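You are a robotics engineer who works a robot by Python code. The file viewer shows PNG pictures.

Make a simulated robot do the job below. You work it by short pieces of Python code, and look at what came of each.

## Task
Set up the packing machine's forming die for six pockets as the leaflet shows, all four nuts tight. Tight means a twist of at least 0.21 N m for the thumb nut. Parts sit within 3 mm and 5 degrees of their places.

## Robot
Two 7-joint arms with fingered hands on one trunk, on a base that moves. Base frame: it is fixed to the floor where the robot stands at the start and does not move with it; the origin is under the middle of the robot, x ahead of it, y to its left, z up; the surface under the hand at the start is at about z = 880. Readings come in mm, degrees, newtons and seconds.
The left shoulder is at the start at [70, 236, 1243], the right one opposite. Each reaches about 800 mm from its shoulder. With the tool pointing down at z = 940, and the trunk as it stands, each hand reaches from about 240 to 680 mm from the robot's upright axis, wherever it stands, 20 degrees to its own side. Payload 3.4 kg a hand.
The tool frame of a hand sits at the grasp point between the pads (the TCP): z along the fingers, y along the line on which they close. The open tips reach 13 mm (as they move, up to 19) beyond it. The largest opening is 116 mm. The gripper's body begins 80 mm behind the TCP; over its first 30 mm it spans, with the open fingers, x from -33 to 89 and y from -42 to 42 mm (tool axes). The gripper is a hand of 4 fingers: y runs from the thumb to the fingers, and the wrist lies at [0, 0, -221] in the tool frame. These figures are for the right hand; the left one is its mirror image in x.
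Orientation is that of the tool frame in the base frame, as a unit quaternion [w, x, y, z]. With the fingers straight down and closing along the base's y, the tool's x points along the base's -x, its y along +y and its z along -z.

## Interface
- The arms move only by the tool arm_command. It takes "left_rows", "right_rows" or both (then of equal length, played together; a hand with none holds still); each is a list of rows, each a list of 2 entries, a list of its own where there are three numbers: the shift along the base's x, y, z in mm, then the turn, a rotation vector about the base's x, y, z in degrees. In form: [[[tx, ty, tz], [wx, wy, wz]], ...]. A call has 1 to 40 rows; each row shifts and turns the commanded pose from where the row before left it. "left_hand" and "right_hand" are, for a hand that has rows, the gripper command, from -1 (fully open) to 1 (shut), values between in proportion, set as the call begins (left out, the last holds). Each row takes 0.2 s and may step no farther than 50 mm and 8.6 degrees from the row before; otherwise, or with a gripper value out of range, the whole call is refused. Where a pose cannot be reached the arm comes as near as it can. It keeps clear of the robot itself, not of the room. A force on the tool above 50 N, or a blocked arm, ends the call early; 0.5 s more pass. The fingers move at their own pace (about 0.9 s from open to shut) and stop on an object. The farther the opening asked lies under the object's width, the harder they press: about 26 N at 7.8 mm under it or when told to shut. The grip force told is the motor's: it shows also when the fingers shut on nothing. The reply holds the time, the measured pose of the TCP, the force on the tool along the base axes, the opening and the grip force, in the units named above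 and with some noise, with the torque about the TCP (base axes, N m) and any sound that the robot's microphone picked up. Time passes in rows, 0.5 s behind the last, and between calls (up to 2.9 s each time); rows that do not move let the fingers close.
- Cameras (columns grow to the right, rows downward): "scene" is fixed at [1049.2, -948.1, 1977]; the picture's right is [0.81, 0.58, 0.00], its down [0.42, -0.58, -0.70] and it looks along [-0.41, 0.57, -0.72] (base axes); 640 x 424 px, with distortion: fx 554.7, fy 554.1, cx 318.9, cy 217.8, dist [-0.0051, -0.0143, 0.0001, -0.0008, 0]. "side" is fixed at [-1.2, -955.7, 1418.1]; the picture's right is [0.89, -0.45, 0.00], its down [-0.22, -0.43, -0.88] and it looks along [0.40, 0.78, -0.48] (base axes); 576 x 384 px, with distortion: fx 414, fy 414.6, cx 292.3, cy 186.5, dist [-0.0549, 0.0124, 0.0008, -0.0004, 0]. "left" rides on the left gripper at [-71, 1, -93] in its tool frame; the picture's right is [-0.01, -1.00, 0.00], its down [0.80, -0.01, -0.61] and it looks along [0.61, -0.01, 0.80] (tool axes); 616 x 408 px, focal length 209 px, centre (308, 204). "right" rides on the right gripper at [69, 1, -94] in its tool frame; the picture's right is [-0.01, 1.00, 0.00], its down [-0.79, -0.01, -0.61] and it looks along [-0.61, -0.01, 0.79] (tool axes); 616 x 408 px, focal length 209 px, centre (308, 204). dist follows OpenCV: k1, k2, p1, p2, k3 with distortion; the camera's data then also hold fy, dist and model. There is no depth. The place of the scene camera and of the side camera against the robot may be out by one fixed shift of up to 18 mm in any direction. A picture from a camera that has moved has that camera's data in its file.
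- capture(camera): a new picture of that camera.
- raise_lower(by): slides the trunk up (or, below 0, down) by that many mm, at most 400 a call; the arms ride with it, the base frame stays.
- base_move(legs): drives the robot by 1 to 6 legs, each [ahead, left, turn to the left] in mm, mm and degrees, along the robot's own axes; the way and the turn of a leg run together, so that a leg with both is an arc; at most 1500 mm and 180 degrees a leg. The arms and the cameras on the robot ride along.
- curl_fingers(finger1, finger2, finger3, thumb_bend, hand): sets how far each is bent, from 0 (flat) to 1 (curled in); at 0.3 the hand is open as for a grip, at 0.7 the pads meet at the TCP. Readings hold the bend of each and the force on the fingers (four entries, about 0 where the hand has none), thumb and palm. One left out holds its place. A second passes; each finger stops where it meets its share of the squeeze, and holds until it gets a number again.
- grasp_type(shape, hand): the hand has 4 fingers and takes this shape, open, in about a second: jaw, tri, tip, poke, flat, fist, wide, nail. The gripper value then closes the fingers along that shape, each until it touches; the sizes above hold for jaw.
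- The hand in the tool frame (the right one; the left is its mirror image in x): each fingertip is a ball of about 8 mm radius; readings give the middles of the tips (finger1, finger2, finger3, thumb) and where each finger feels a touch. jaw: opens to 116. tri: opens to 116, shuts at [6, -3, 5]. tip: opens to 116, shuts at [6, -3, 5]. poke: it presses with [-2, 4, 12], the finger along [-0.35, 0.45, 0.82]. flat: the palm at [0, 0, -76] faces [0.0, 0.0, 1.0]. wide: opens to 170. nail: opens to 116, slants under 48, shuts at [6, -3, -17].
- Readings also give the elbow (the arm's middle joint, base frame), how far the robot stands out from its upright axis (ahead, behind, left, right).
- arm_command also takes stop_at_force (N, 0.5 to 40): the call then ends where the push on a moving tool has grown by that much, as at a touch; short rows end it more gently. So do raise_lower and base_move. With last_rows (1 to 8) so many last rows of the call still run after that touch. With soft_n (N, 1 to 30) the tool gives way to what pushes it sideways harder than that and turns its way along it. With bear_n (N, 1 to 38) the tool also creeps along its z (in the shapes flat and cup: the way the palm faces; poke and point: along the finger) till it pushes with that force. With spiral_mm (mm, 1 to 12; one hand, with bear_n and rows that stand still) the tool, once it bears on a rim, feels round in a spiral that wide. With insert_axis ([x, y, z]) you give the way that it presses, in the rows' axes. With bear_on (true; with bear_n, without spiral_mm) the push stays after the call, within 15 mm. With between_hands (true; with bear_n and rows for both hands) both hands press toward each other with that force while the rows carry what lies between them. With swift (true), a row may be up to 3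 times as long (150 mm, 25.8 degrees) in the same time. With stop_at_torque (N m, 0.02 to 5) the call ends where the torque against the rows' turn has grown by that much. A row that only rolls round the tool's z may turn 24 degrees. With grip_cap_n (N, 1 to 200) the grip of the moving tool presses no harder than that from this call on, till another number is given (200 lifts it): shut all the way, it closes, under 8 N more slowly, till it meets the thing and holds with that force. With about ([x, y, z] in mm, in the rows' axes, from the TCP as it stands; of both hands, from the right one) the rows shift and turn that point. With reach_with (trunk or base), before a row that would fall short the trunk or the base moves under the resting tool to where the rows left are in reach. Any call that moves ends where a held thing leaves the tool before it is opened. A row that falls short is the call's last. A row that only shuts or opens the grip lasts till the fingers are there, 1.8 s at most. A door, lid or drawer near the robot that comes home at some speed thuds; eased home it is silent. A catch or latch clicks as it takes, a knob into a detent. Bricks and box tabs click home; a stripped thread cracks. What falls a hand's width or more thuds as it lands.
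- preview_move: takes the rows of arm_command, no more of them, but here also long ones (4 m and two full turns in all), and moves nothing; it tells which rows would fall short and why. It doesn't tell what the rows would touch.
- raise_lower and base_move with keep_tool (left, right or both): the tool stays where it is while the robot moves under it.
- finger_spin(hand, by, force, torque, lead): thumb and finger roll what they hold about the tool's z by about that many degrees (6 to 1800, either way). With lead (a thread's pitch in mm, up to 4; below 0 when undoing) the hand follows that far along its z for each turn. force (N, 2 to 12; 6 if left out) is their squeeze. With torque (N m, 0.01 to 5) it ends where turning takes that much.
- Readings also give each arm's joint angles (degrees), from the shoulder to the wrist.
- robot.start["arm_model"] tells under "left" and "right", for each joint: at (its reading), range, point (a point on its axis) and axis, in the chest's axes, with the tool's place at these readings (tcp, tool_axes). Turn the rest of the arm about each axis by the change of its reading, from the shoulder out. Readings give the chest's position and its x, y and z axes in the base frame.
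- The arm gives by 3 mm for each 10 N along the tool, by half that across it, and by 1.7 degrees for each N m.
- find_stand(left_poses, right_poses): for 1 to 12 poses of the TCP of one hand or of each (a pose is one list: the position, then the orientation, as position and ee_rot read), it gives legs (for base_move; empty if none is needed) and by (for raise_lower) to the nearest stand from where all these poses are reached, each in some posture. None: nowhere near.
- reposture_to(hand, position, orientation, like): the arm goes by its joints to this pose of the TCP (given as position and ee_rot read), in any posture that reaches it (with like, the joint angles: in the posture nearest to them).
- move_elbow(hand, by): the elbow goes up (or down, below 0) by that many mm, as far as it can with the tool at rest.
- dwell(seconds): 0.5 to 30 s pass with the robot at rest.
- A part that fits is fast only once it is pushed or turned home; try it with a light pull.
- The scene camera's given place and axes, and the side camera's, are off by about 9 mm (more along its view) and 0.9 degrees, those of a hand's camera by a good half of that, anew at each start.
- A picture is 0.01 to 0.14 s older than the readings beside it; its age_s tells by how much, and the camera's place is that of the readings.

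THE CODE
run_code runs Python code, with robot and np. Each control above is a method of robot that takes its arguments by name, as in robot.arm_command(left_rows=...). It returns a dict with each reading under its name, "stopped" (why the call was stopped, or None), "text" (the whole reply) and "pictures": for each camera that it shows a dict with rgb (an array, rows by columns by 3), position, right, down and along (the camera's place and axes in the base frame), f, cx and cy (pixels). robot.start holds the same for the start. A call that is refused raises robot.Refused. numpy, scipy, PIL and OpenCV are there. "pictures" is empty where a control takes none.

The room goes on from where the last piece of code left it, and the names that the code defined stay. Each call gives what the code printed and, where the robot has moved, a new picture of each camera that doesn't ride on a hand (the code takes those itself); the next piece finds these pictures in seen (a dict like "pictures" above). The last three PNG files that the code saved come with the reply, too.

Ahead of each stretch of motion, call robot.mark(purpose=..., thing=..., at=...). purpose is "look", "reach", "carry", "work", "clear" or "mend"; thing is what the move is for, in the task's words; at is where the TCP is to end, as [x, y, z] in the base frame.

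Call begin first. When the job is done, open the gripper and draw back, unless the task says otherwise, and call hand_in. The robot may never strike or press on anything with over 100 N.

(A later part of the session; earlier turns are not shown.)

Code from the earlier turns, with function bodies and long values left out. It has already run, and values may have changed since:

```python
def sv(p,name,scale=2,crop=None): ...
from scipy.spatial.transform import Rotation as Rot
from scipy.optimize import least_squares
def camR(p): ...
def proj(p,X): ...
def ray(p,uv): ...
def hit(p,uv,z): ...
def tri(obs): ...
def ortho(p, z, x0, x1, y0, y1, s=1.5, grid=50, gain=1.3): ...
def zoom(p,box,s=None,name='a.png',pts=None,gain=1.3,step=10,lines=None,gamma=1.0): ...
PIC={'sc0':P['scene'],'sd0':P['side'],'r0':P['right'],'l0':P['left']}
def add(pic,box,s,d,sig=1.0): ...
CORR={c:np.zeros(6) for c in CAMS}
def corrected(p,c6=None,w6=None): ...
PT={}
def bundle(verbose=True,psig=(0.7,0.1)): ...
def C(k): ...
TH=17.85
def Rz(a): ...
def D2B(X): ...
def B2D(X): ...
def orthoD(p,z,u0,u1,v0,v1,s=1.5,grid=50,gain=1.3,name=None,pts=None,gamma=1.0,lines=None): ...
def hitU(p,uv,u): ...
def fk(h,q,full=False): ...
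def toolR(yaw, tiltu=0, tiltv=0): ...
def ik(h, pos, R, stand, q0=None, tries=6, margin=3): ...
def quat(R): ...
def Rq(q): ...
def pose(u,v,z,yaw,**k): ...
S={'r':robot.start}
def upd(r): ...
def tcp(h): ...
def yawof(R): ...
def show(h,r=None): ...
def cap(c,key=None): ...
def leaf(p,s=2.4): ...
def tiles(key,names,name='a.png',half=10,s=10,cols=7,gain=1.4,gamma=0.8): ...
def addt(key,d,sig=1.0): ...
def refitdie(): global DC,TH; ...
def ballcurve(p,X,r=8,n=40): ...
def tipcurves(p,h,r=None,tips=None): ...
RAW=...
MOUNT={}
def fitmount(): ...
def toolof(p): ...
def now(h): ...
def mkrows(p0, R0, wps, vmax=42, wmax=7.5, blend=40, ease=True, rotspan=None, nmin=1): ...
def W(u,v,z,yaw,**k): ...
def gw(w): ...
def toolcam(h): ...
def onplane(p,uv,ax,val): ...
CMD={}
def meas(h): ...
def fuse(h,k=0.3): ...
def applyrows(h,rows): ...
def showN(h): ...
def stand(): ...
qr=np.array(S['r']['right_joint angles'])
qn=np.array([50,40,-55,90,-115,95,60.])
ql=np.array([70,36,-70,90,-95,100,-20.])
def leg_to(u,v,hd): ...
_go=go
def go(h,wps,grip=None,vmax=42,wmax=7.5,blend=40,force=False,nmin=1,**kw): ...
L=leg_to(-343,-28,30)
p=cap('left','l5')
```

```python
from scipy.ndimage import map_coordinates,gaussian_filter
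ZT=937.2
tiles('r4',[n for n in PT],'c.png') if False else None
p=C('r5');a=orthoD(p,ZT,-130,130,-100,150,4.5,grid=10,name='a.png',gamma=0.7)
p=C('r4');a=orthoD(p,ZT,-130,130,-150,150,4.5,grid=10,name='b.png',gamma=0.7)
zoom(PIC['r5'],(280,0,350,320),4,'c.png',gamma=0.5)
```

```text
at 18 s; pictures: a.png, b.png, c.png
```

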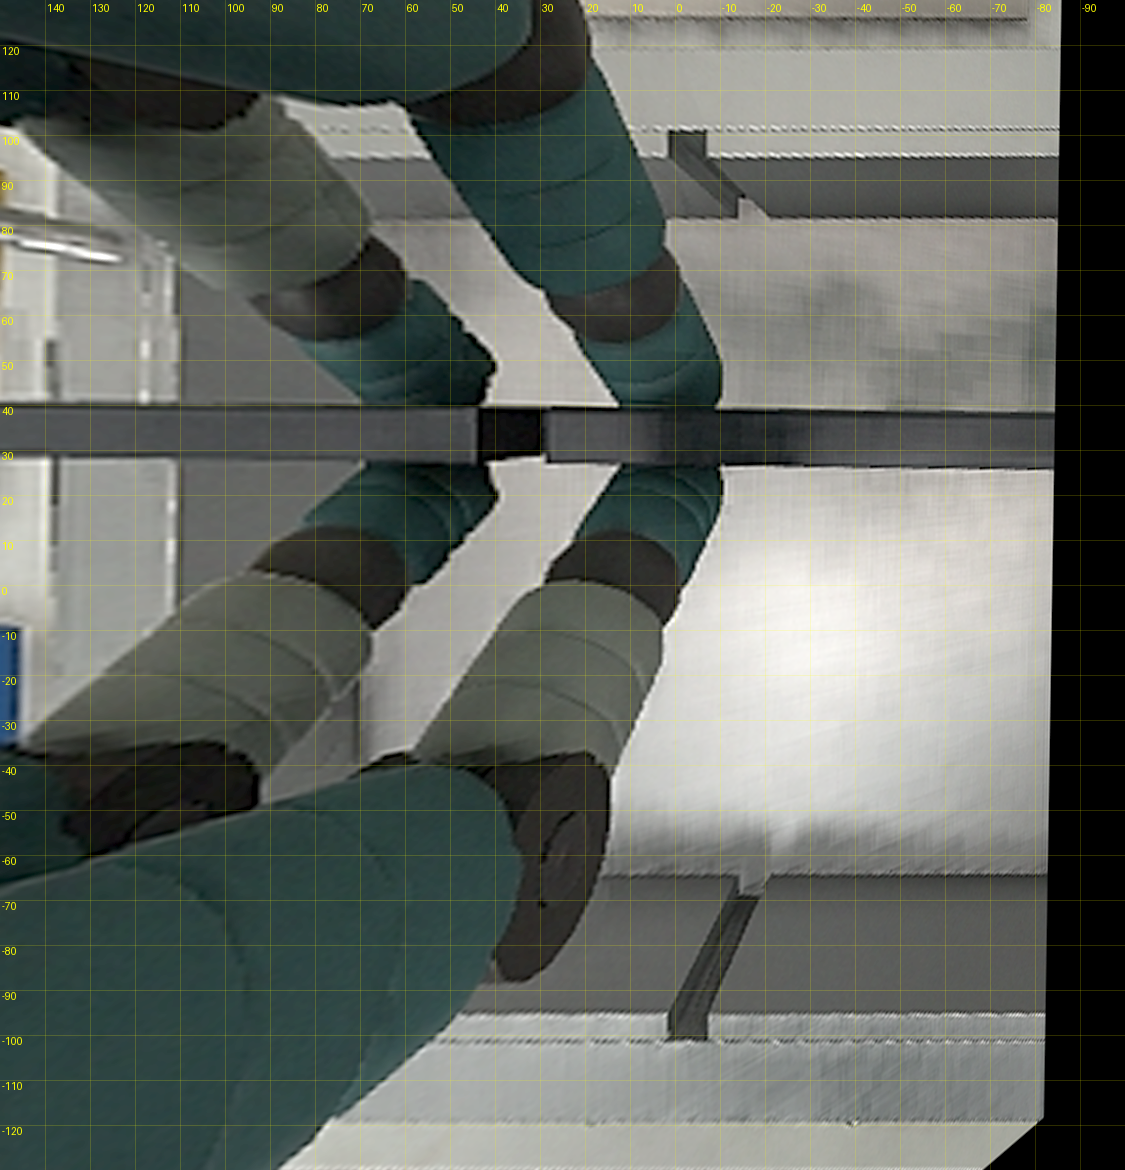

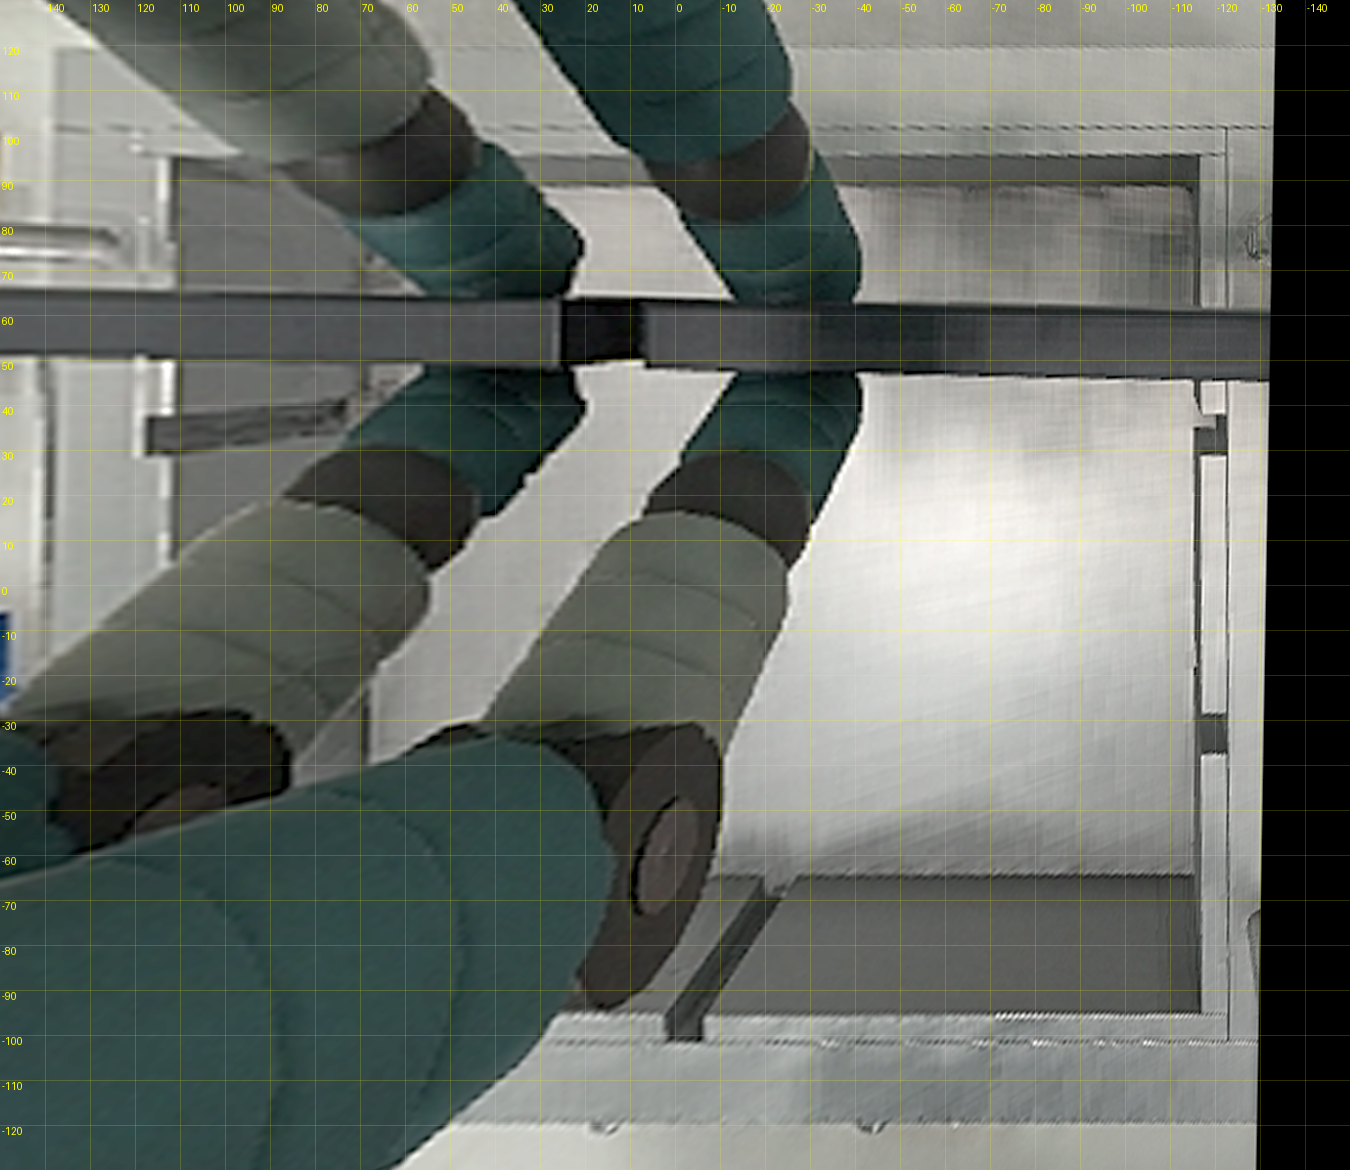

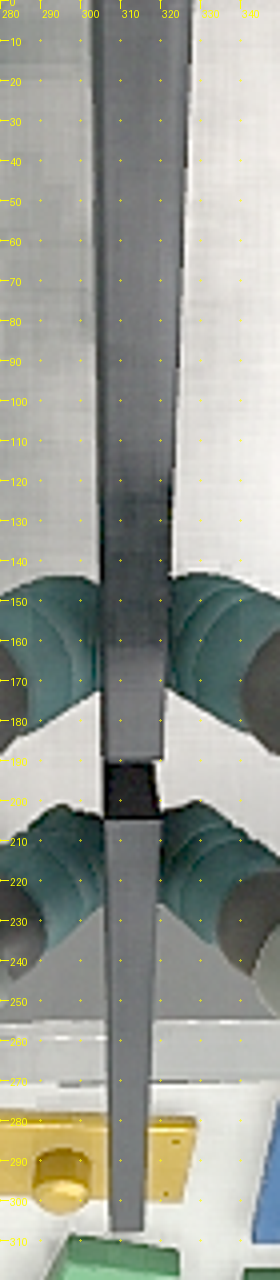

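```python
def lum(p,mode=None):
    a=(p['rgb']/255.)**2.2
    return a.mean(2)**(1/2.2)*255 if mode is None else mode(p['rgb'].astype(float))
def edgepts(p,segs,win=3,step=3,thr=5,mode=None,mask=None):
    # segs: (A,B,sign) base-frame segments; returns 3D sample, 2D found point, 2D normal
    I=gaussian_filter(lum(p,mode),0.5);H,W_=I.shape;out=[]
    for k,sg in enumerate(segs):
        A,B=np.array(sg[0],float),np.array(sg[1],float)
        n=max(int(np.linalg.norm(proj(p,A)-proj(p,B))/step),2);n=min(n,60)
        for t in (np.arange(n)+.5)/n:
            X=A+t*(B-A)
            if (X-p['position'])@p['along']<10: continue
            a=proj(p,X);d=proj(p,X+(B-A)*1e-3)-a;d/=np.linalg.norm(d);nn=np.array([-d[1],d[0]])
            if not(win+2<a[0]<W_-win-2 and win+2<a[1]<H-win-2): continue
            if mask is not None and mask[int(a[1]),int(a[0])]: continue
            s=np.arange(-win-1,win+1.01,0.25)
            pr=np.mean([map_coordinates(I,((a+e*d)[None]+s[:,None]*nn-0.5)[:,::-1].T,order=1) for e in(-1,0,1)],0)
            g=pr[4:]-pr[:-4];sm=s[2:-2]
            if len(sg)>2 and sg[2] is not None:
                br=proj(p,X+np.array(sg[2])*0.1)-a;g=g*np.sign(br@nn)
            else: g=np.abs(g)
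            i=int(np.argmax(g))
            if g[i]<thr or i<2 or i>len(g)-3: continue
            w=np.clip(g[max(i-3,0):i+4]-0.5*g[i],0,None);off=(w*sm[max(i-3,0):i+4]).sum()/w.sum()
            out.append((X,a+off*nn,nn,k))
    return out
def fitcam(p,segs,wins=(7,3,2),mask=None,prior=(3,0.12),**k):
    x=np.zeros(6);cp=lambda x:corrected(p,np.zeros(6),x)
    for win in wins:
        E=edgepts(cp(x),segs,win,mask=mask,**k);X=np.array([e[0] for e in E]);U=np.array([e[1] for e in E]);N=np.array([e[2] for e in E]);K=np.array([e[3] for e in E])
        wt=np.array([min(1,np.sqrt(8/(K==j).sum())) for j in K])
        f=lambda x:np.concatenate([((proj(cp(x),X)-U)*N).sum(1)/0.4*wt,x[:3]/prior[0],x[3:]/prior[1]])
        x=least_squares(f,x,loss='soft_l1').x
    res=((proj(cp(x),X)-U)*N).sum(1)
    print('cam shift (die axes)',(x[:3]@Rz(TH)).round(2),(x[3:]@Rz(TH)).round(2),'res',{int(j):(int((K==j).sum()),round(float(np.median(res[K==j])),1)) for j in np.unique(K)})
    return cp(x)
def toolfrom(q):
    h=q['cam'];Rc=Rot.from_rotvec(np.radians(CORR[h][3:])).as_matrix()@RAW[h];R=camR(q).T@Rc;return q['position']-R@MOUNT[h],R
def sD(a,b,br=None): return (D2B(a),D2B(b),None if br is None else Rz(TH)@np.array(br,float))
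IU,IV,ZF=95.3,114.6,ZT-42
segs5=[sD((IU,-85,ZT),(IU,-10,ZT),(1,0,0)),sD((-IU,-85,ZT),(-IU,-10,ZT),(-1,0,0)),sD((-IU,8,ZT),(-IU,40,ZT),(-1,0,0)),sD((IU,45,ZT),(IU,65,ZT),(1,0,0)),
 sD((45,IV,ZT),(65,IV,ZT),(0,1,0)),sD((-5,IV,ZT),(24,IV,ZT),(0,1,0)),
 sD((96.5,4.5,ZT),(100.5,4.5,ZT),(0,1,0)),sD((96.5,-4.5,ZT),(100.5,-4.5,ZT),(0,-1,0)),sD((-96.5,4.5,ZT),(-100.5,4.5,ZT),(0,1,0)),sD((-96.5,-4.5,ZT),(-100.5,-4.5,ZT),(0,-1,0)),
 sD((IU,-85,ZF),(IU,-10,ZF),(-1,0,0)),sD((-IU,-85,ZF),(-IU,-10,ZF),(1,0,0))]
q5=fitcam(C('r5'),segs5);tp,tR=toolfrom(q5);print(B2D(tp).round(2),yawof(tR).round(2))
def scan(p,a,b,n=None,mode=None):
    # strongest sub-pixel edge on the picture line a->b
    I=lum(p,mode);a,b=np.array(a,float),np.array(b,float);L=np.linalg.norm(b-a);d=(b-a)/L;s=np.arange(0,L,0.25);nn=np.array([-d[1],d[0]])
    pr=np.mean([map_coordinates(I,((a+e*nn)[None]+s[:,None]*d-0.5)[:,::-1].T,order=1) for e in(-1.5,-.5,.5,1.5)],0)
    g=np.abs(pr[4:]-pr[:-4]);sm=s[2:-2];i=int(np.argmax(g));w=np.clip(g[max(i-3,0):i+4]-0.5*g[i],0,None)
    return a+d*(w*sm[max(i-3,0):i+4]).sum()/w.sum()
for key,ztop in (('r3',None),('r5',None)):
    p=PIC[key];tc=toolcam('right')
    for row in (10,60,110,180,250,265):
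        a=scan(p,(298,row),(311,row));b=scan(p,(313,row),(333 if row<140 else 324,row))
        A,B=onplane(tc,a,2,-3.7),onplane(tc,b,2,-3.7);print(key,row,a.round(2),b.round(2),'x',A[0].round(1),'mid',((A[1]+B[1])/2).round(2),'t',(B[1]-A[1]).round(2))
    print([onplane(tc,scan(p,(312,r0_),(312,r1_)),2,-3.7).round(2) for r0_,r1_ in((185,196),(198,210),(300,309.5))])
```

```text
cam shift (die axes) [-0.12  2.42  0.48] [ 0.07 -0.07 -0.07] res {0: (49, -0.3), 1: (52, 0.4), 2: (13, 0.3), 3: (2, -0.2), 4: (6, -0.4), 5: (9, -0.1), 6: (2, -0.1), 7: (2, 0.2), 8: (2, -0.2), 9: (2, -0.0), 10: (40, 0.7), 11: (29, -2.0)}
[ 34.41   1.64 986.29] [89.72  0.28 -0.03]
r3 10 [306.09  10.  ] [328.01  10.  ] x 74.4 mid 1.01 t 7.12
r3 60 [304.09  60.  ] [326.06  60.  ] x 61.0 mid 0.48 t 7.98
r3 110 [306.78 110.  ] [324.03 110.  ] x 44.0 mid 0.75 t 7.12
r3 180 [307.87 180.  ] [321.87 180.  ] x 10.7 mid 0.78 t 7.12
r3 250 [306.92 250.  ] [318.99 250.  ] x -42.7 mid -0.1 t 8.0
r3 265 [307. 265.] [318.01 265.  ] x -58.6 mid -0.39 t 7.8
[array([ 4.  , -0.69, -3.7 ]), array([-5.26, -0.7 , -3.7 ]), array([-121.04,   -0.8 ,   -3.7 ])]
r5 10 [302.73  10.  ] [328.  10.] x 74.4 mid 0.47 t 8.21
r5 60 [303.09  60.  ] [326.01  60.  ] x 61.0 mid 0.29 t 8.33
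r5 110 [304.04 110.  ] [324.01 110.  ] x 44.0 mid 0.18 t 8.24
r5 180 [305.01 180.  ] [321.02 180.  ] x 10.8 mid -0.17 t 8.14
r5 250 [306.74 250.  ] [318.27 250.  ] x -42.7 mid -0.39 t 7.64
r5 265 [306.66 265.  ] [318. 265.] x -58.6 mid -0.51 t 8.03
[array([ 4.7 , -0.69, -3.7 ]), array([-5.27, -0.7 , -3.7 ]), array([-119.89,   -0.8 ,   -3.7 ])]
at 18 s; pictures: none, as the robot has not moved
```

```python
Z0=[[0,0,0],[0,0,0]]
def play(h,rows,grip=None,k=0.0,**kw):
    a={h+'_rows':rows}
    if grip is not None:a[h+'_hand']=grip
    r=upd(robot.arm_command(**a,**kw));applyrows(h,rows)
    if r['stopped'] or 'bear_n' in kw:
        p,R=now(h);CMD[h]=(p+OFF[h],R)
    elif k: fuse(h,k)
    showN(h);return r
OFF={'right':np.zeros(3),'left':np.zeros(3)}
def zrows(z0,prof):
    rows=[]
    for z1,st in prof:
        n=max(int(np.ceil(abs(z1-z0)/st)),1);rows+=[[[0,0,round((z1-z0)/n,3)],[0,0,0]]]*n;z0=z1
    return rows
def lower(h,tgt,prof,f=5,grip=None,vmax=5,**kw):
    p,R=CMD[h];rows=mkrows(p,R,[tgt],vmax,3,nmin=2)+zrows(tgt[0][2],prof)
    t=robot.preview_move(**{h+'_rows':rows})['text']
    if 'every row is in reach' not in t: raise RuntimeError('not moved: '+t)
    return play(h,rows,grip,stop_at_force=f,**kw)
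CMD['right']=(D2B([34.4,1.65,986]),tR);OFF['right']=D2B([0,2.3,0])-D2B([0,0,0])
lower('right',W(32.9,-0.3,979,90.43,tiltv=0.15),[(971,1.2),(939,4.5),(932,1.2)],f=5)
p=cap('right','r6');zoom(p,(0,0,616,408),2.4,'a.png',step=0)
```

```text
right t 20.8 D [ 32.2  -2.9 971.1] est [ 32.2  -0.6 971.1] yaw/tilt [90.47 -0.09 -0.06] F [ 0.9  3.1 -1. ] T [-0.12 -0.   -0.07] w 5.1 g 25.9 q [-56, 135, 45, 133, -85, 60, 107] stop stopped in row 13 (right hand): the force on the tool changed by as much as was asked; the commanded pose now lies on the row's line, as far along as the tool got
    stopped in row 13 (right hand) the force on the tool changed by as much as was asked; the commanded pose now lies on the row's line, as far along as the tool got
at 21 s; pictures: scene, side, a.png
```

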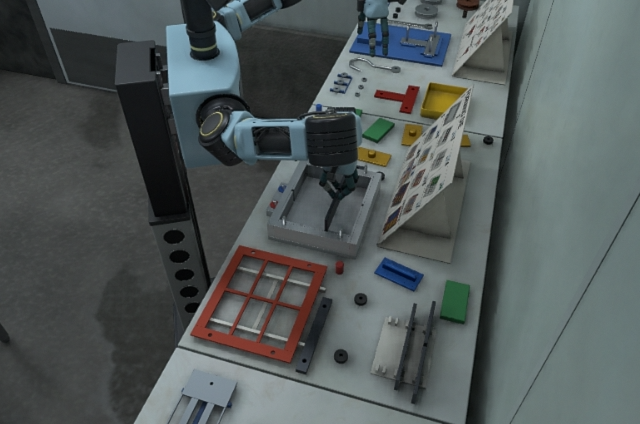

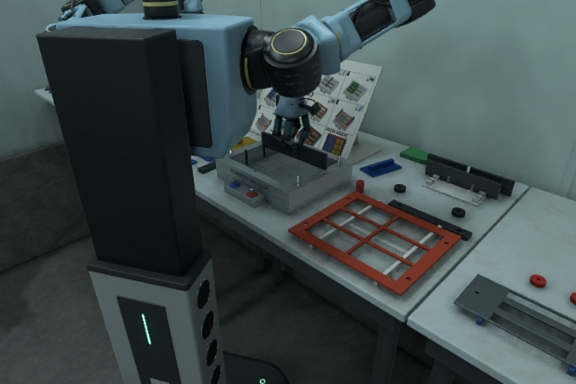

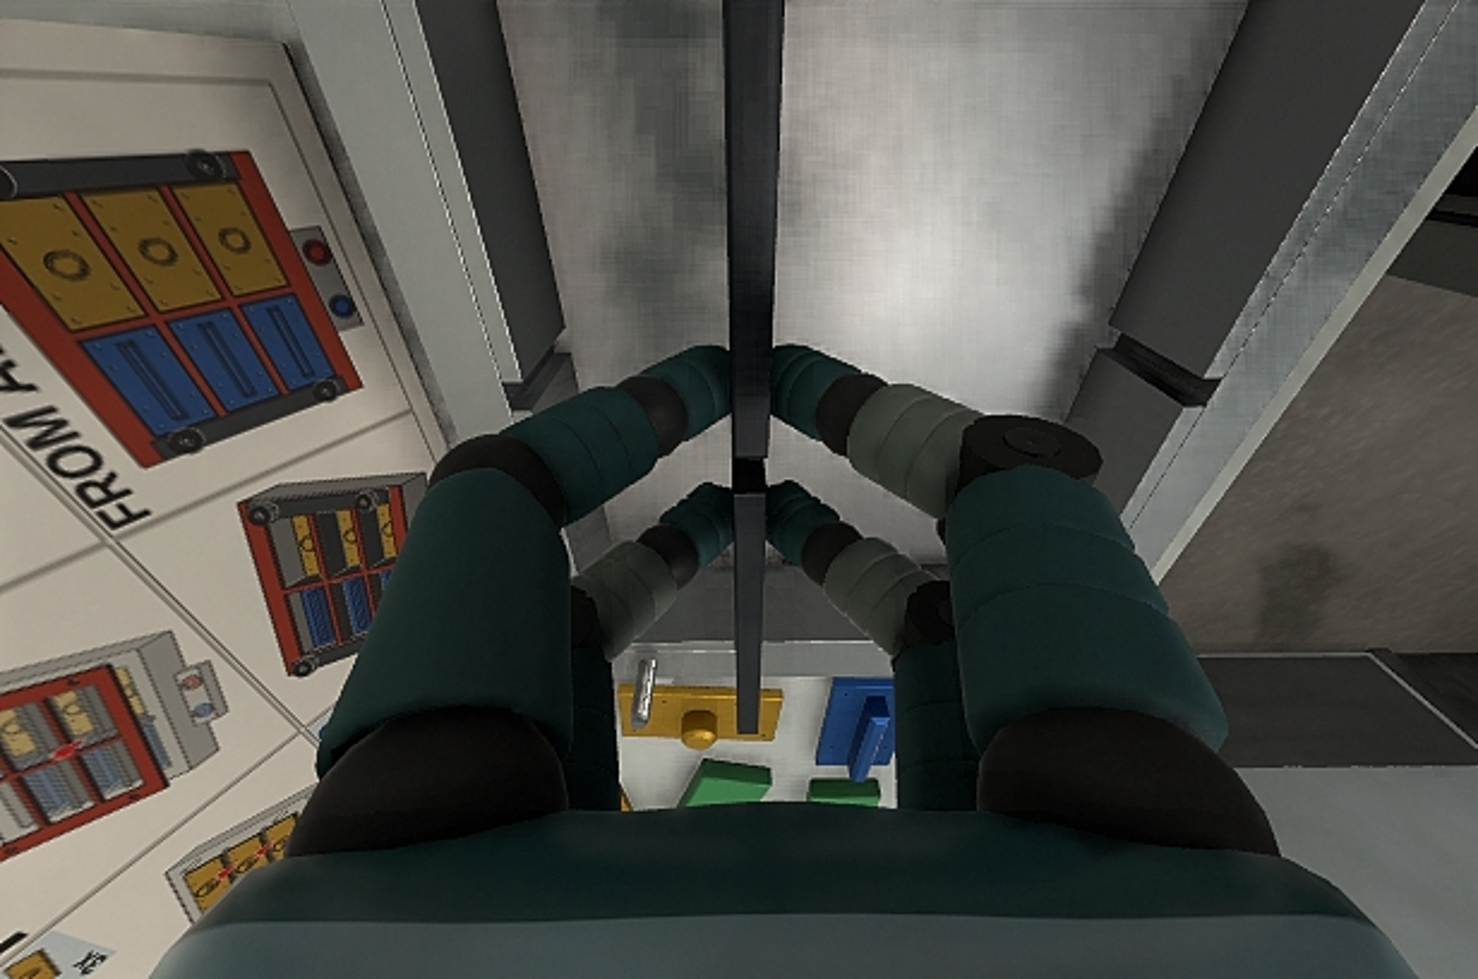

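```python
print(S['r']['text'][:0])
q6=fitcam(C('r6'),segs5[:10]);tp,tR=toolfrom(q6);print(B2D(tp).round(2),yawof(tR).round(2))
def divfit(p,rows=(10,35,60,85,110,130,180,250,262,285,298),half=119.6,ends=((185,196),(198,210),(300,309.5))):
    tc=toolcam('right');E=[]
    for row in rows:
        a=scan(p,(296,row),(305.5 if row<140 else 309,row));b=scan(p,(320 if row<140 else 314,row),(333 if row<140 else 324,row));E.append((a,b))
    e=[scan(p,(312,a),(312,b)) for a,b in ends]
    return E,e
E,e=divfit(PIC['r6']);print(np.round(E,1)[:,:,0].T,np.round(e,1))
E,e=divfit(PIC['r5']);print(np.round(E,1)[:,:,0].T,np.round(e,1))
s=dict(seen['side']);s['cam']='side';s=corrected(s)
zoom(s,(240,120,350,190),12,'a.png',gamma=0.6)
s=dict(seen['scene']);s['cam']='scene';s=corrected(s)
zoom(s,(300,170,370,250),12,'b.png',gamma=0.7,gain=1.1,lines=[proj(s,D2B([[37.6,-114.6,ZT],[37.6,-120.6,ZT],[28.8,-120.6,ZT],[28.8,-114.6,ZT]]))])
orthoD(q6,ZT,-130,130,-100,150,4.5,grid=10,name='c.png',gamma=0.7)
```

```text
cam shift (die axes) [-0.4   2.62  0.93] [ 0.13 -0.18 -0.  ] res {0: (52, -0.0), 1: (56, -0.0), 2: (13, 0.1), 3: (5, -0.1), 4: (6, -0.4), 5: (9, -0.2), 6: (2, 0.0), 7: (2, 0.0), 8: (2, -0.1), 9: (2, -0.2)}
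[ 32.13  -0.04 972.16] [90.47  0.08  0.07]
[[301.2 302.  302.2 303.  303.2 303.9 305.  306.  306.1 307.  307. ]
 [327.  326.  325.  324.  323.  322.1 320.9 318.  317.8 317.  316.2]] [[312.  190.1]
 [312.  205.9]
 [312.  306. ]]
[[302.7 303.1 303.1 303.9 304.  304.3 305.  306.7 306.3 307.  307. ]
 [328.  327.  326.  325.  324.  323.  321.  318.3 318.  317.  316.9]] [[312.  189.9]
 [312.  205. ]
 [312.  308. ]]
at 21 s; pictures: a.png, b.png, c.png
```

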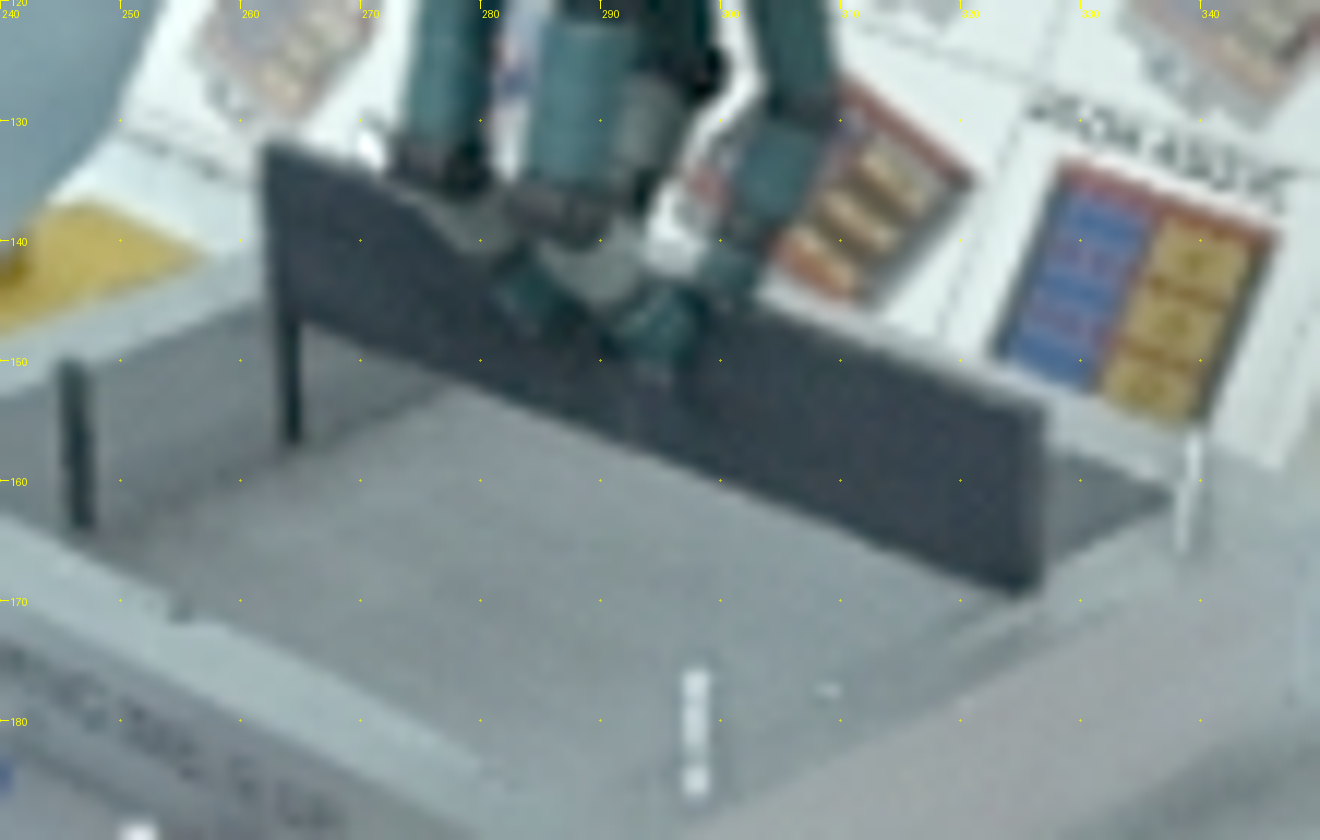

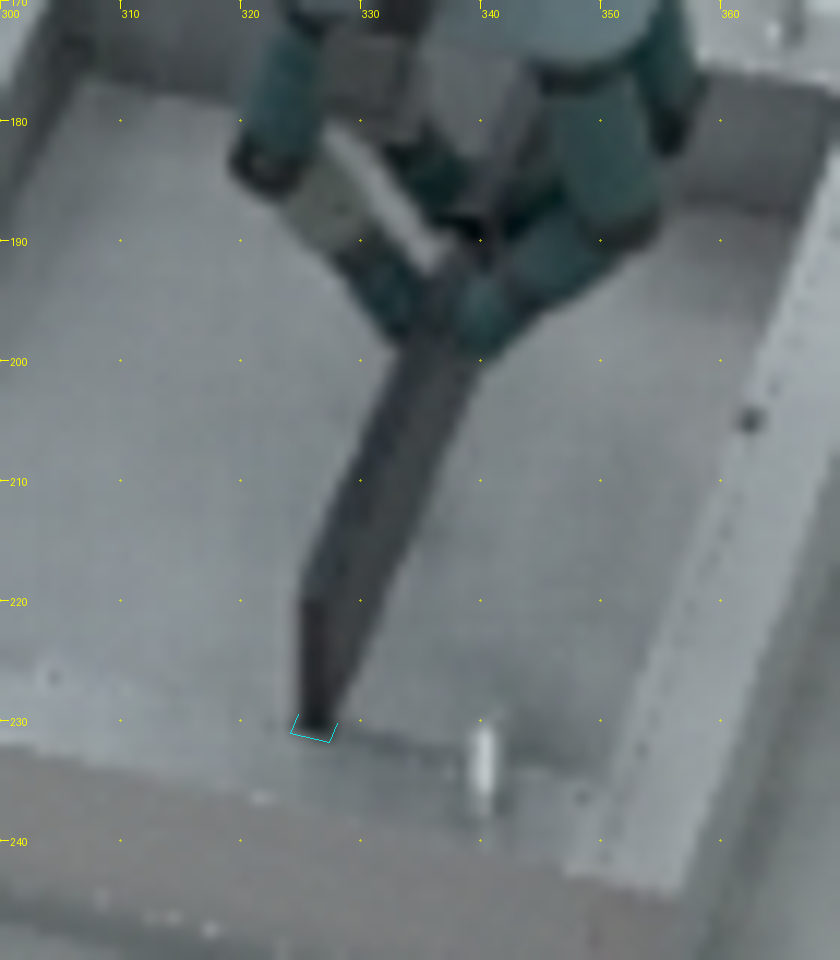

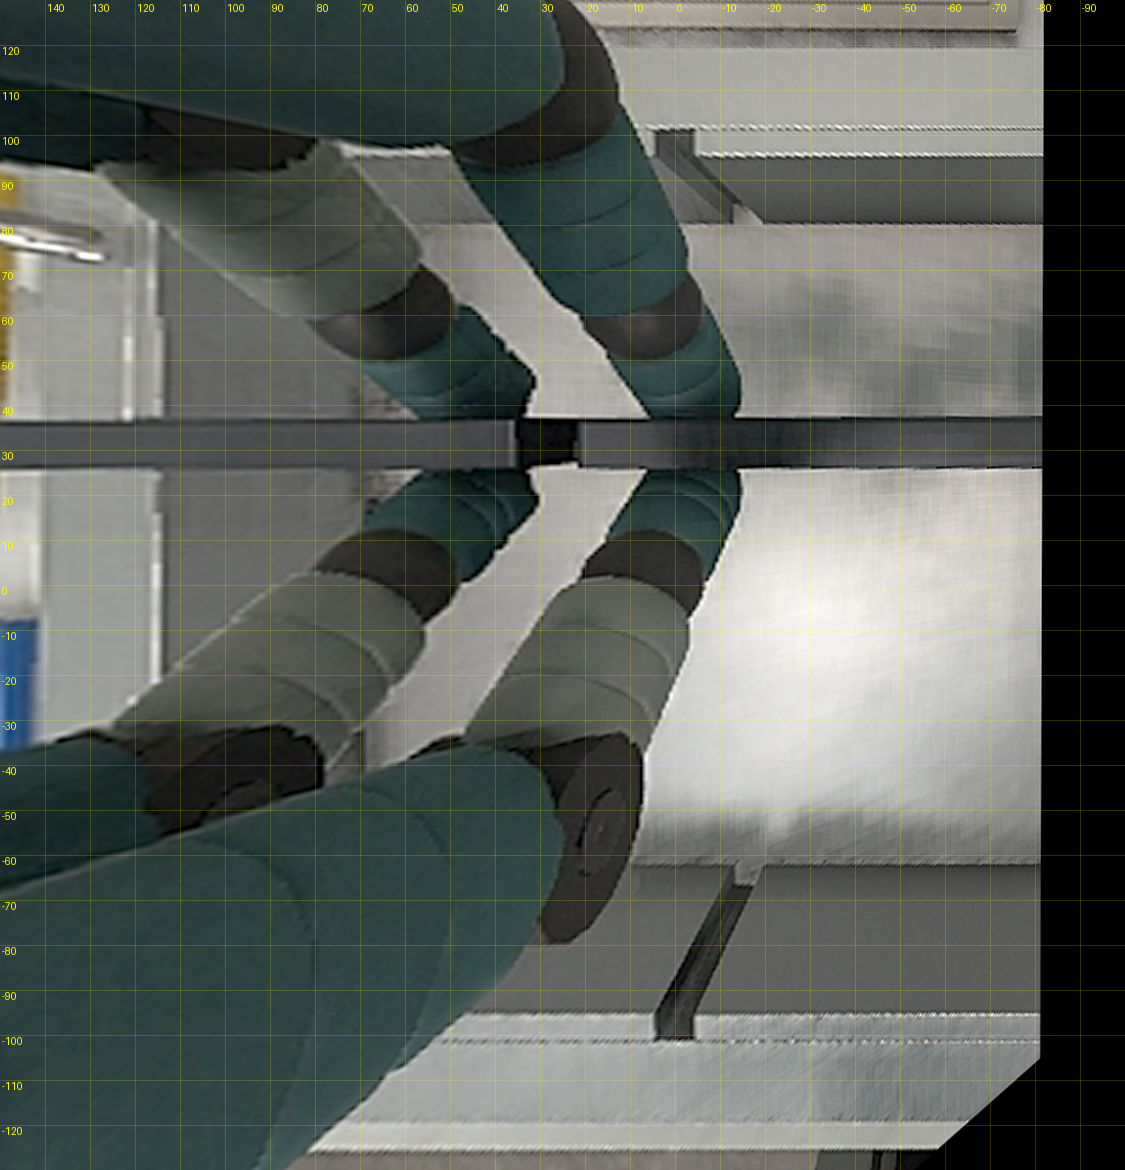

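```python
def dD(du,dv,dz,yaw=0,ru=0,rv=0): return [(Rz(TH)@np.array([du,dv,dz],float)).round(3).tolist(),(Rz(TH)@np.array([ru,rv,yaw],float)).round(3).tolist()]
CMD['right']=(D2B([32.2,0,972]),tR)
play('right',[dD(0.7,0.3,0),dD(0.6,0.2,0),Z0,Z0])
cap('right','r7');E,e=divfit(PIC['r7']);print(np.round(E,1)[:,:,0].T,np.round(e,1))
q=fitcam(C('r7'),segs5[:10]);tp,tR=toolfrom(q);print(B2D(tp).round(2),yawof(tR).round(2))
```

```text
right t 21.7 D [ 32.4  -2.7 970.6] est [ 33.5   0.5 972. ] yaw/tilt [90.47 -0.15 -0.04] F [-0.   2.2 -0.4] T [-0.15  0.04 -0.06] w 5.1 g 25.8 q [-56, 135, 45, 133, -85, 60, 107] stop None
[[301.  302.  302.  302.9 303.  303.9 304.9 306.  306.1 307.  307. ]
 [327.  325.9 325.  324.  323.  322.  320.9 318.  317.7 317.  316.1]] [[312.  190.3]
 [312.  206. ]
 [312.  305.9]]
cam shift (die axes) [0.01 2.67 0.89] [ 0.13 -0.06 -0.02] res {0: (52, -0.0), 1: (56, 0.0), 2: (13, 0.0), 3: (6, -0.1), 4: (6, 0.1), 5: (9, -0.3), 6: (2, 0.1), 7: (2, -0.1), 8: (2, -0.3), 9: (2, -0.1)}
[ 32.53   0.17 971.65] [90.45 -0.09  0.09]
at 22 s; pictures: scene, side
```

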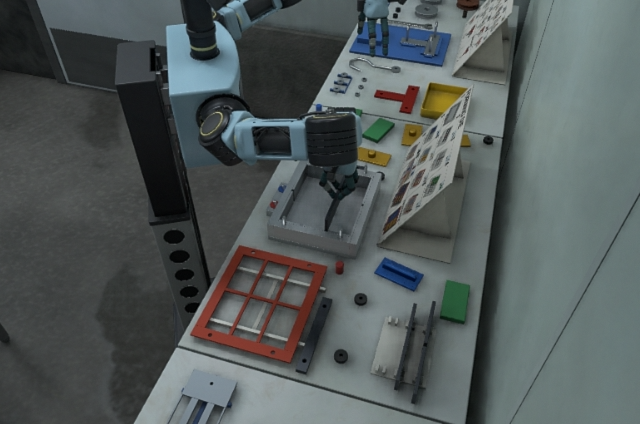

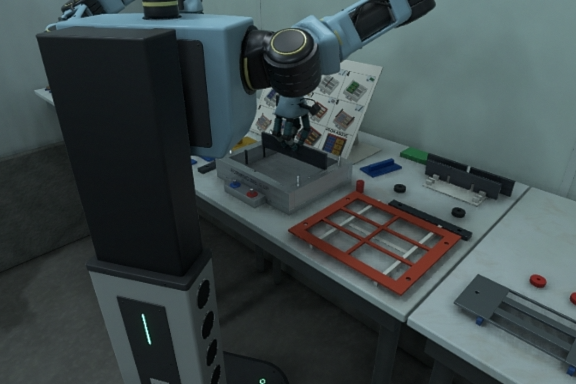

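```python
play('right',[dD(0,0.7,0),dD(0,0.6,0),Z0,Z0])
cap('right','r7');E,e=divfit(PIC['r7']);print(np.round(E,1)[:,:,0].T,np.round(e,1))
q=fitcam(C('r7'),segs5[:10]);tp,tR=toolfrom(q);print(B2D(tp).round(2),yawof(tR).round(2))
```

```text
right t 22.6 D [ 31.5  -1.4 971.9] est [ 33.5   1.8 972. ] yaw/tilt [90.45 -0.14 -0.03] F [-0.1 -0.2 -1.3] T [-0.05  0.02 -0.1 ] w 5.0 g 25.9 q [-56, 136, 45, 133, -85, 60, 107] stop None
[[302.  302.  302.9 303.  303.3 304.  304.9 306.  306.  306.3 306.9]
 [327.  326.  325.  324.  323.  322.2 320.9 318.  317.2 316.8 316. ]] [[312.  190.7]
 [312.  205.1]
 [312.  307.3]]
cam shift (die axes) [ 1.03  1.47 -0.1 ] [ 0.16 -0.17 -0.03] res {0: (52, 0.0), 1: (55, 0.0), 2: (13, 0.1), 3: (5, -0.1), 4: (6, -0.3), 5: (9, 0.0), 6: (2, 0.1), 7: (2, 0.1), 8: (2, -0.0), 9: (2, -0.0)}
[ 32.83   0.3  972.  ] [90.42  0.03  0.13]
at 23 s; pictures: scene, side
```

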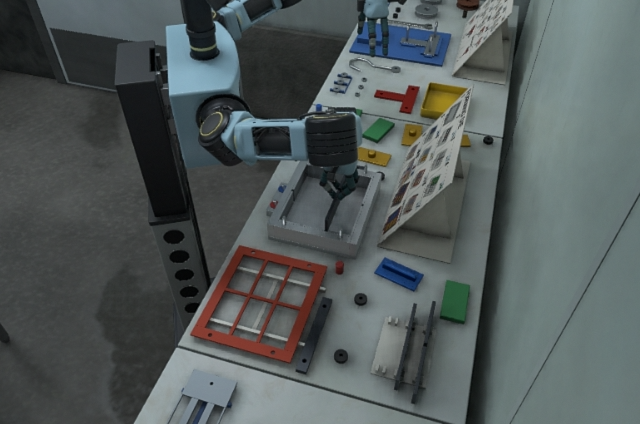

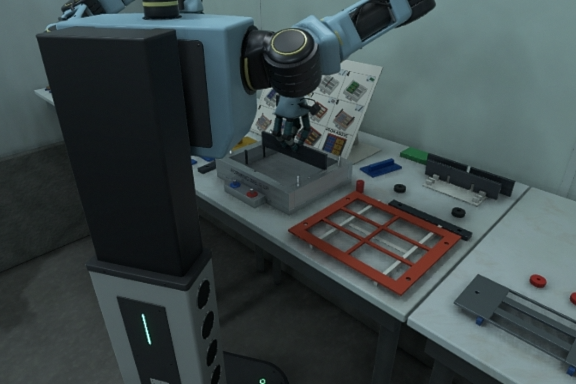

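```python
CMD['right']=(D2B([33,0.3,972]),tR)
play('right',[dD(0,0,-1.5,-0.08),dD(0,0,-2.5,-0.08)]+zrows(968,[(938,4.5),(931,1.2)]),stop_at_force=6)
cap('right','r8');E,e=divfit(PIC['r8']);print(np.round(E,1)[:,:,0].T,np.round(e,1))
zoom(PIC['r8'],(0,0,616,408),2.4,'a.png',step=0)
```

```text
right t 26.5 D [ 32.8  -2.  932.2] est [ 32.8   0.3 932.2] yaw/tilt [90.47 -0.11  0.32] F [-0.4 -0.4 -1.8] T [ 0.04 -0.   -0.09] w 4.5 g 26.1 q [-62, 139, 41, 131, -92, 54, 110] stop stopped in row 15 (right hand): the force on the tool changed by as much as was asked; the commanded pose now lies on the row's line, as far along as the tool got
    stopped in row 15 (right hand) the force on the tool changed by as much as was asked; the commanded pose now lies on the row's line, as far along as the tool got
[[301.  301.3 302.1 302.7 303.  303.3 304.2 306.  306.  306.  303. ]
 [326.  325.  324.  323.8 322.9 322.  320.  318.  315.9 317.  320.2]] [[312.  189.3]
 [312.  205. ]
 [312.  308.7]]
at 26 s; pictures: scene, side, a.png
```

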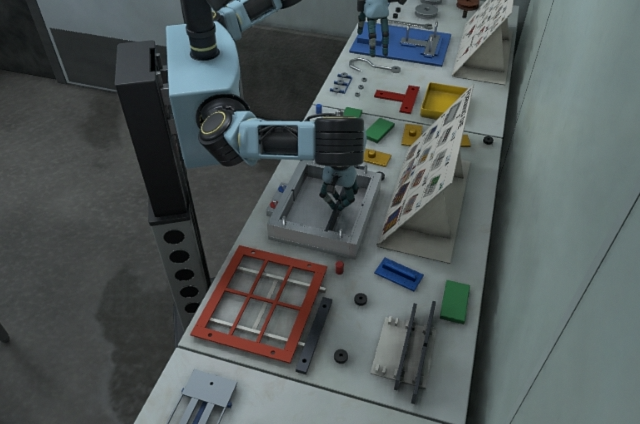

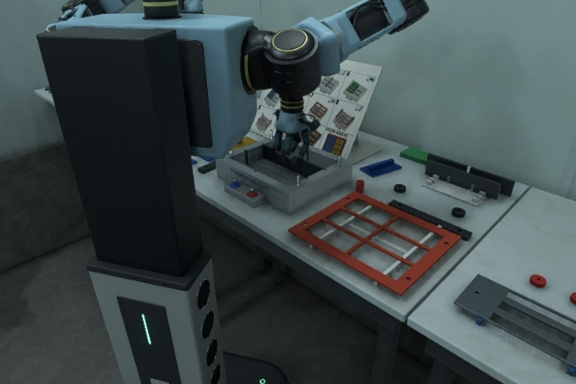

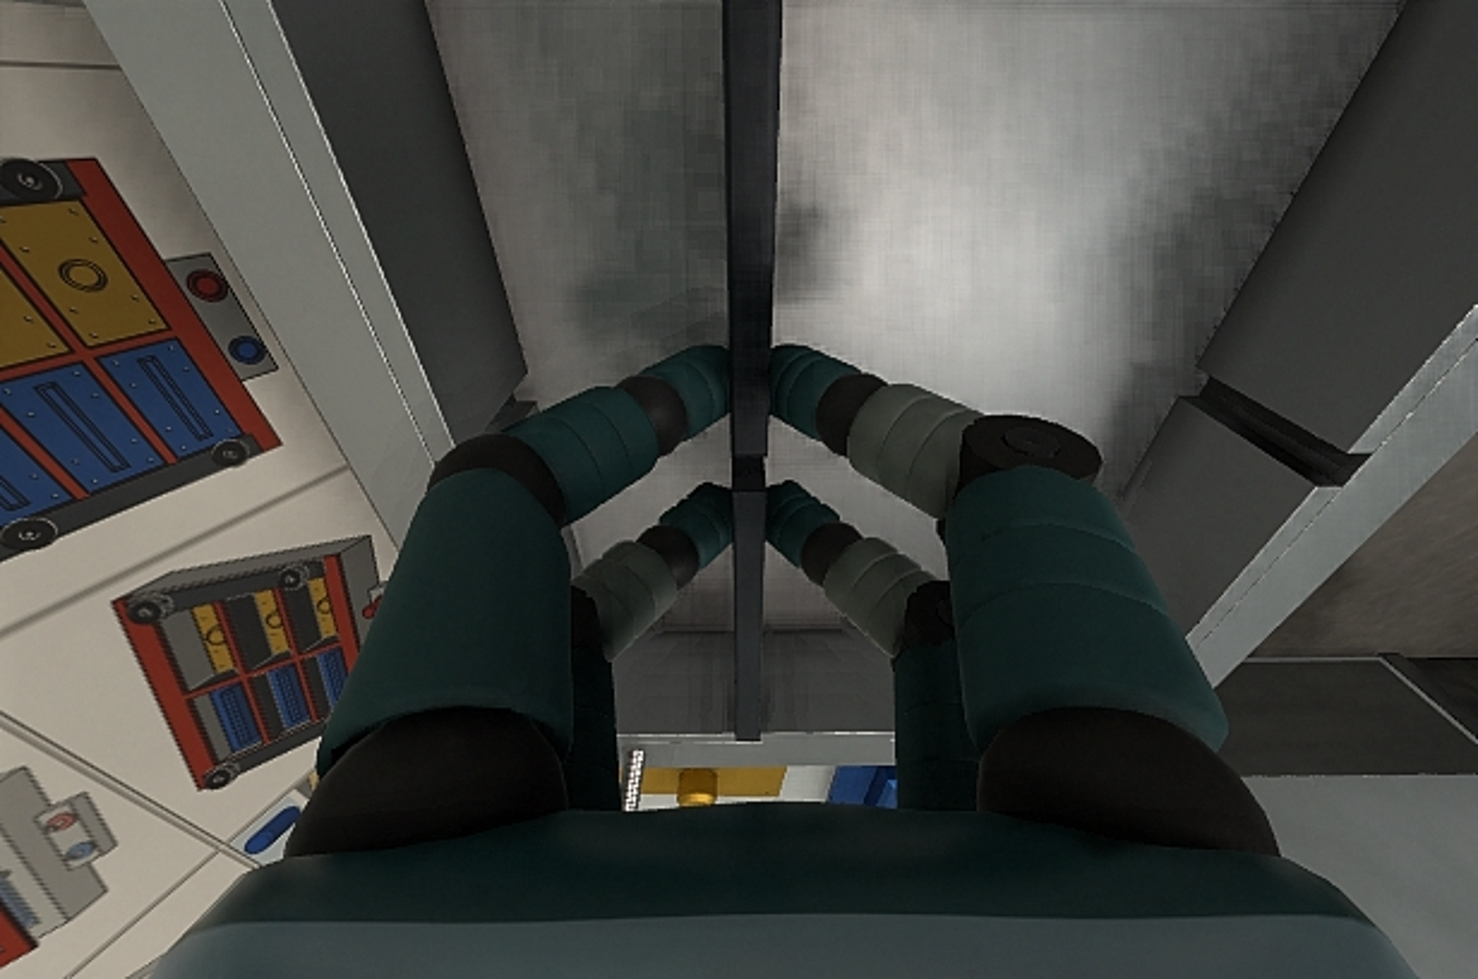

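```python
st=stand();print(np.round(st,1))
def fkD(h,q,st):
    p,R,pts=fk(h,q,True);o=np.array([st[0],st[1],st[3]]);Rb=Rz(st[2])
    return o+Rb@p,Rz(TH)@Rb@R,o+pts@Rb.T
qr=np.array(S['r']['right_joint angles'])
for A,B in [((33,0,1000,90),(332,-367,1000,90)),((120,-250,1020,90),(332,-367,1000,90)),((150,-330,1020,90),(300,-367,1010,90))]:
    qa=ik('right',*W(*A),st,q0=np.array([-50,110,40,120,-80,65,70.]) if A[0]>50 else qr,tries=1)[1];qb=ik('right',*W(*B),st,q0=np.array([20,75,-15,60,-105,90,0.]),tries=1)[1]
    print(qa.round(),qb.round())
    for t in np.linspace(0,1,7):
        p,R,pts=fkD('right',qa+t*(qb-qa),st);print('   ',p.round(),yawof(R).round(),'elbow',pts[3].round())
```

```text
[-342.3  -28.7   29.8 1246.1]
[-53. 134.  47. 133. -80.  63. 105.] [  37.   71.  -18.   61. -114.   99.    8.]
    [  33.    0. 1000.] [90.  0.  0.] elbow [  76. -271. 1355.]
    [ 188.  -52. 1061.] [85. 14. -0.] elbow [  45. -331. 1363.]
    [ 288. -154. 1118.] [79. 22. -3.] elbow [  16. -380. 1345.]
    [ 333. -267. 1135.] [74. 22. -7.] elbow [  -4. -413. 1308.]
    [ 342. -351. 1107.] [73. 17. -7.] elbow [  -8. -424. 1260.]
    [ 337. -384. 1051.] [79.  9. -4.] elbow [   4. -413. 1215.]
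    [ 332. -367. 1000.] [90.  0.  0.] elbow [  30. -382. 1183.]
[-59.  67.  64. 131. -97. 100.  50.] [  37.   71.  -18.   61. -114.   99.    8.]
    [ 120. -250. 1020.] [90. -0. -0.] elbow [ -95. -460. 1192.]
    [ 167. -261. 1010.] [89.  0.  3.] elbow [ -77. -449. 1172.]
    [ 209. -273.  998.] [89.  0.  5.] elbow [ -55. -436. 1159.]
    [ 248. -287.  990.] [89.  0.  6.] elbow [ -31. -421. 1154.]
    [ 282. -305.  986.] [90.  0.  5.] elbow [  -8. -406. 1157.]
    [ 311. -331.  989.] [90.  0.  3.] elbow [  13. -393. 1167.]
    [ 332. -367. 1000.] [90.  0.  0.] elbow [  30. -382. 1183.]
[ -59.   61.   68.  119. -100.  103.   32.] [ 15.  83. -10.  74. -98.  93.  15.]
    [ 150. -330. 1020.] [90. -0.  0.] elbow [-118. -463. 1181.]
    [ 177. -310. 1003.] [92. -2.  4.] elbow [ -89. -452. 1169.]
    [ 203. -297.  991.] [94. -3.  6.] elbow [ -62. -442. 1166.]
    [ 230. -293.  986.] [95. -3.  6.] elbow [ -38. -431. 1171.]
    [ 257. -303.  988.] [95. -3.  5.] elbow [ -19. -424. 1183.]
    [ 281. -327.  996.] [93. -2.  3.] elbow [  -7. -419. 1199.]
    [ 300. -367. 1010.] [90. -0.  0.] elbow [  -0. -417. 1218.]
at 26 s; pictures: none, as the robot has not moved
```

```python
robot.mark(purpose='clear',thing='first long divider',at=D2B([130,-260,1025]).tolist())
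go('right',[W(33,0,985,90.3),W(60,-90,1020,90),W(135,-260,1020,90)],grip=gw(22),pre=2,blend=30)
qa=np.array(S['r']['right_joint angles']);st=stand()
qb=ik('right',*W(332,-366.5,985,90),st,q0=np.array([20,75,-15,60,-105,90,0.]),tries=1)[1];print(qb.round())
for t in np.linspace(0,1,7):
    p,R,pts=fkD('right',qa+t*(qb-qa),st);print('   ',p.round(),yawof(R).round(),'elbow',pts[3].round())
p=cap('right','r9');zoom(p,(0,0,616,408),2.4,'a.png',step=0)
```

```text
right t 30.9 D [ 134.9 -261.4 1018. ] est [ 135.  -260.4 1019.4] yaw/tilt [90.11 -0.04 -0.2 ] F [-0.4 -0.2  0. ] T [ 0.    0.04 -0.01] w 23.6 g 0.0 q [-43, 63, 53, 128, -102, 107, 46] stop None
[  35.   70.  -18.   61. -113.   97.    8.]
    [ 134. -260. 1021.] [90.  0. -0.] elbow [ -89. -450. 1159.]
    [ 175. -263. 1008.] [90. -1.  3.] elbow [ -67. -438. 1147.]
    [ 214. -269.  995.] [91. -1.  5.] elbow [ -44. -425. 1143.]
    [ 250. -280.  985.] [91. -1.  5.] elbow [ -22. -412. 1144.]
    [ 283. -299.  979.] [91. -1.  4.] elbow [  -2. -401. 1151.]
    [ 311. -327.  979.] [91. -1.  3.] elbow [  15. -391. 1163.]
    [ 332. -367.  985.] [90.  0.  0.] elbow [  29. -383. 1178.]
at 31 s; pictures: scene, side, a.png
```

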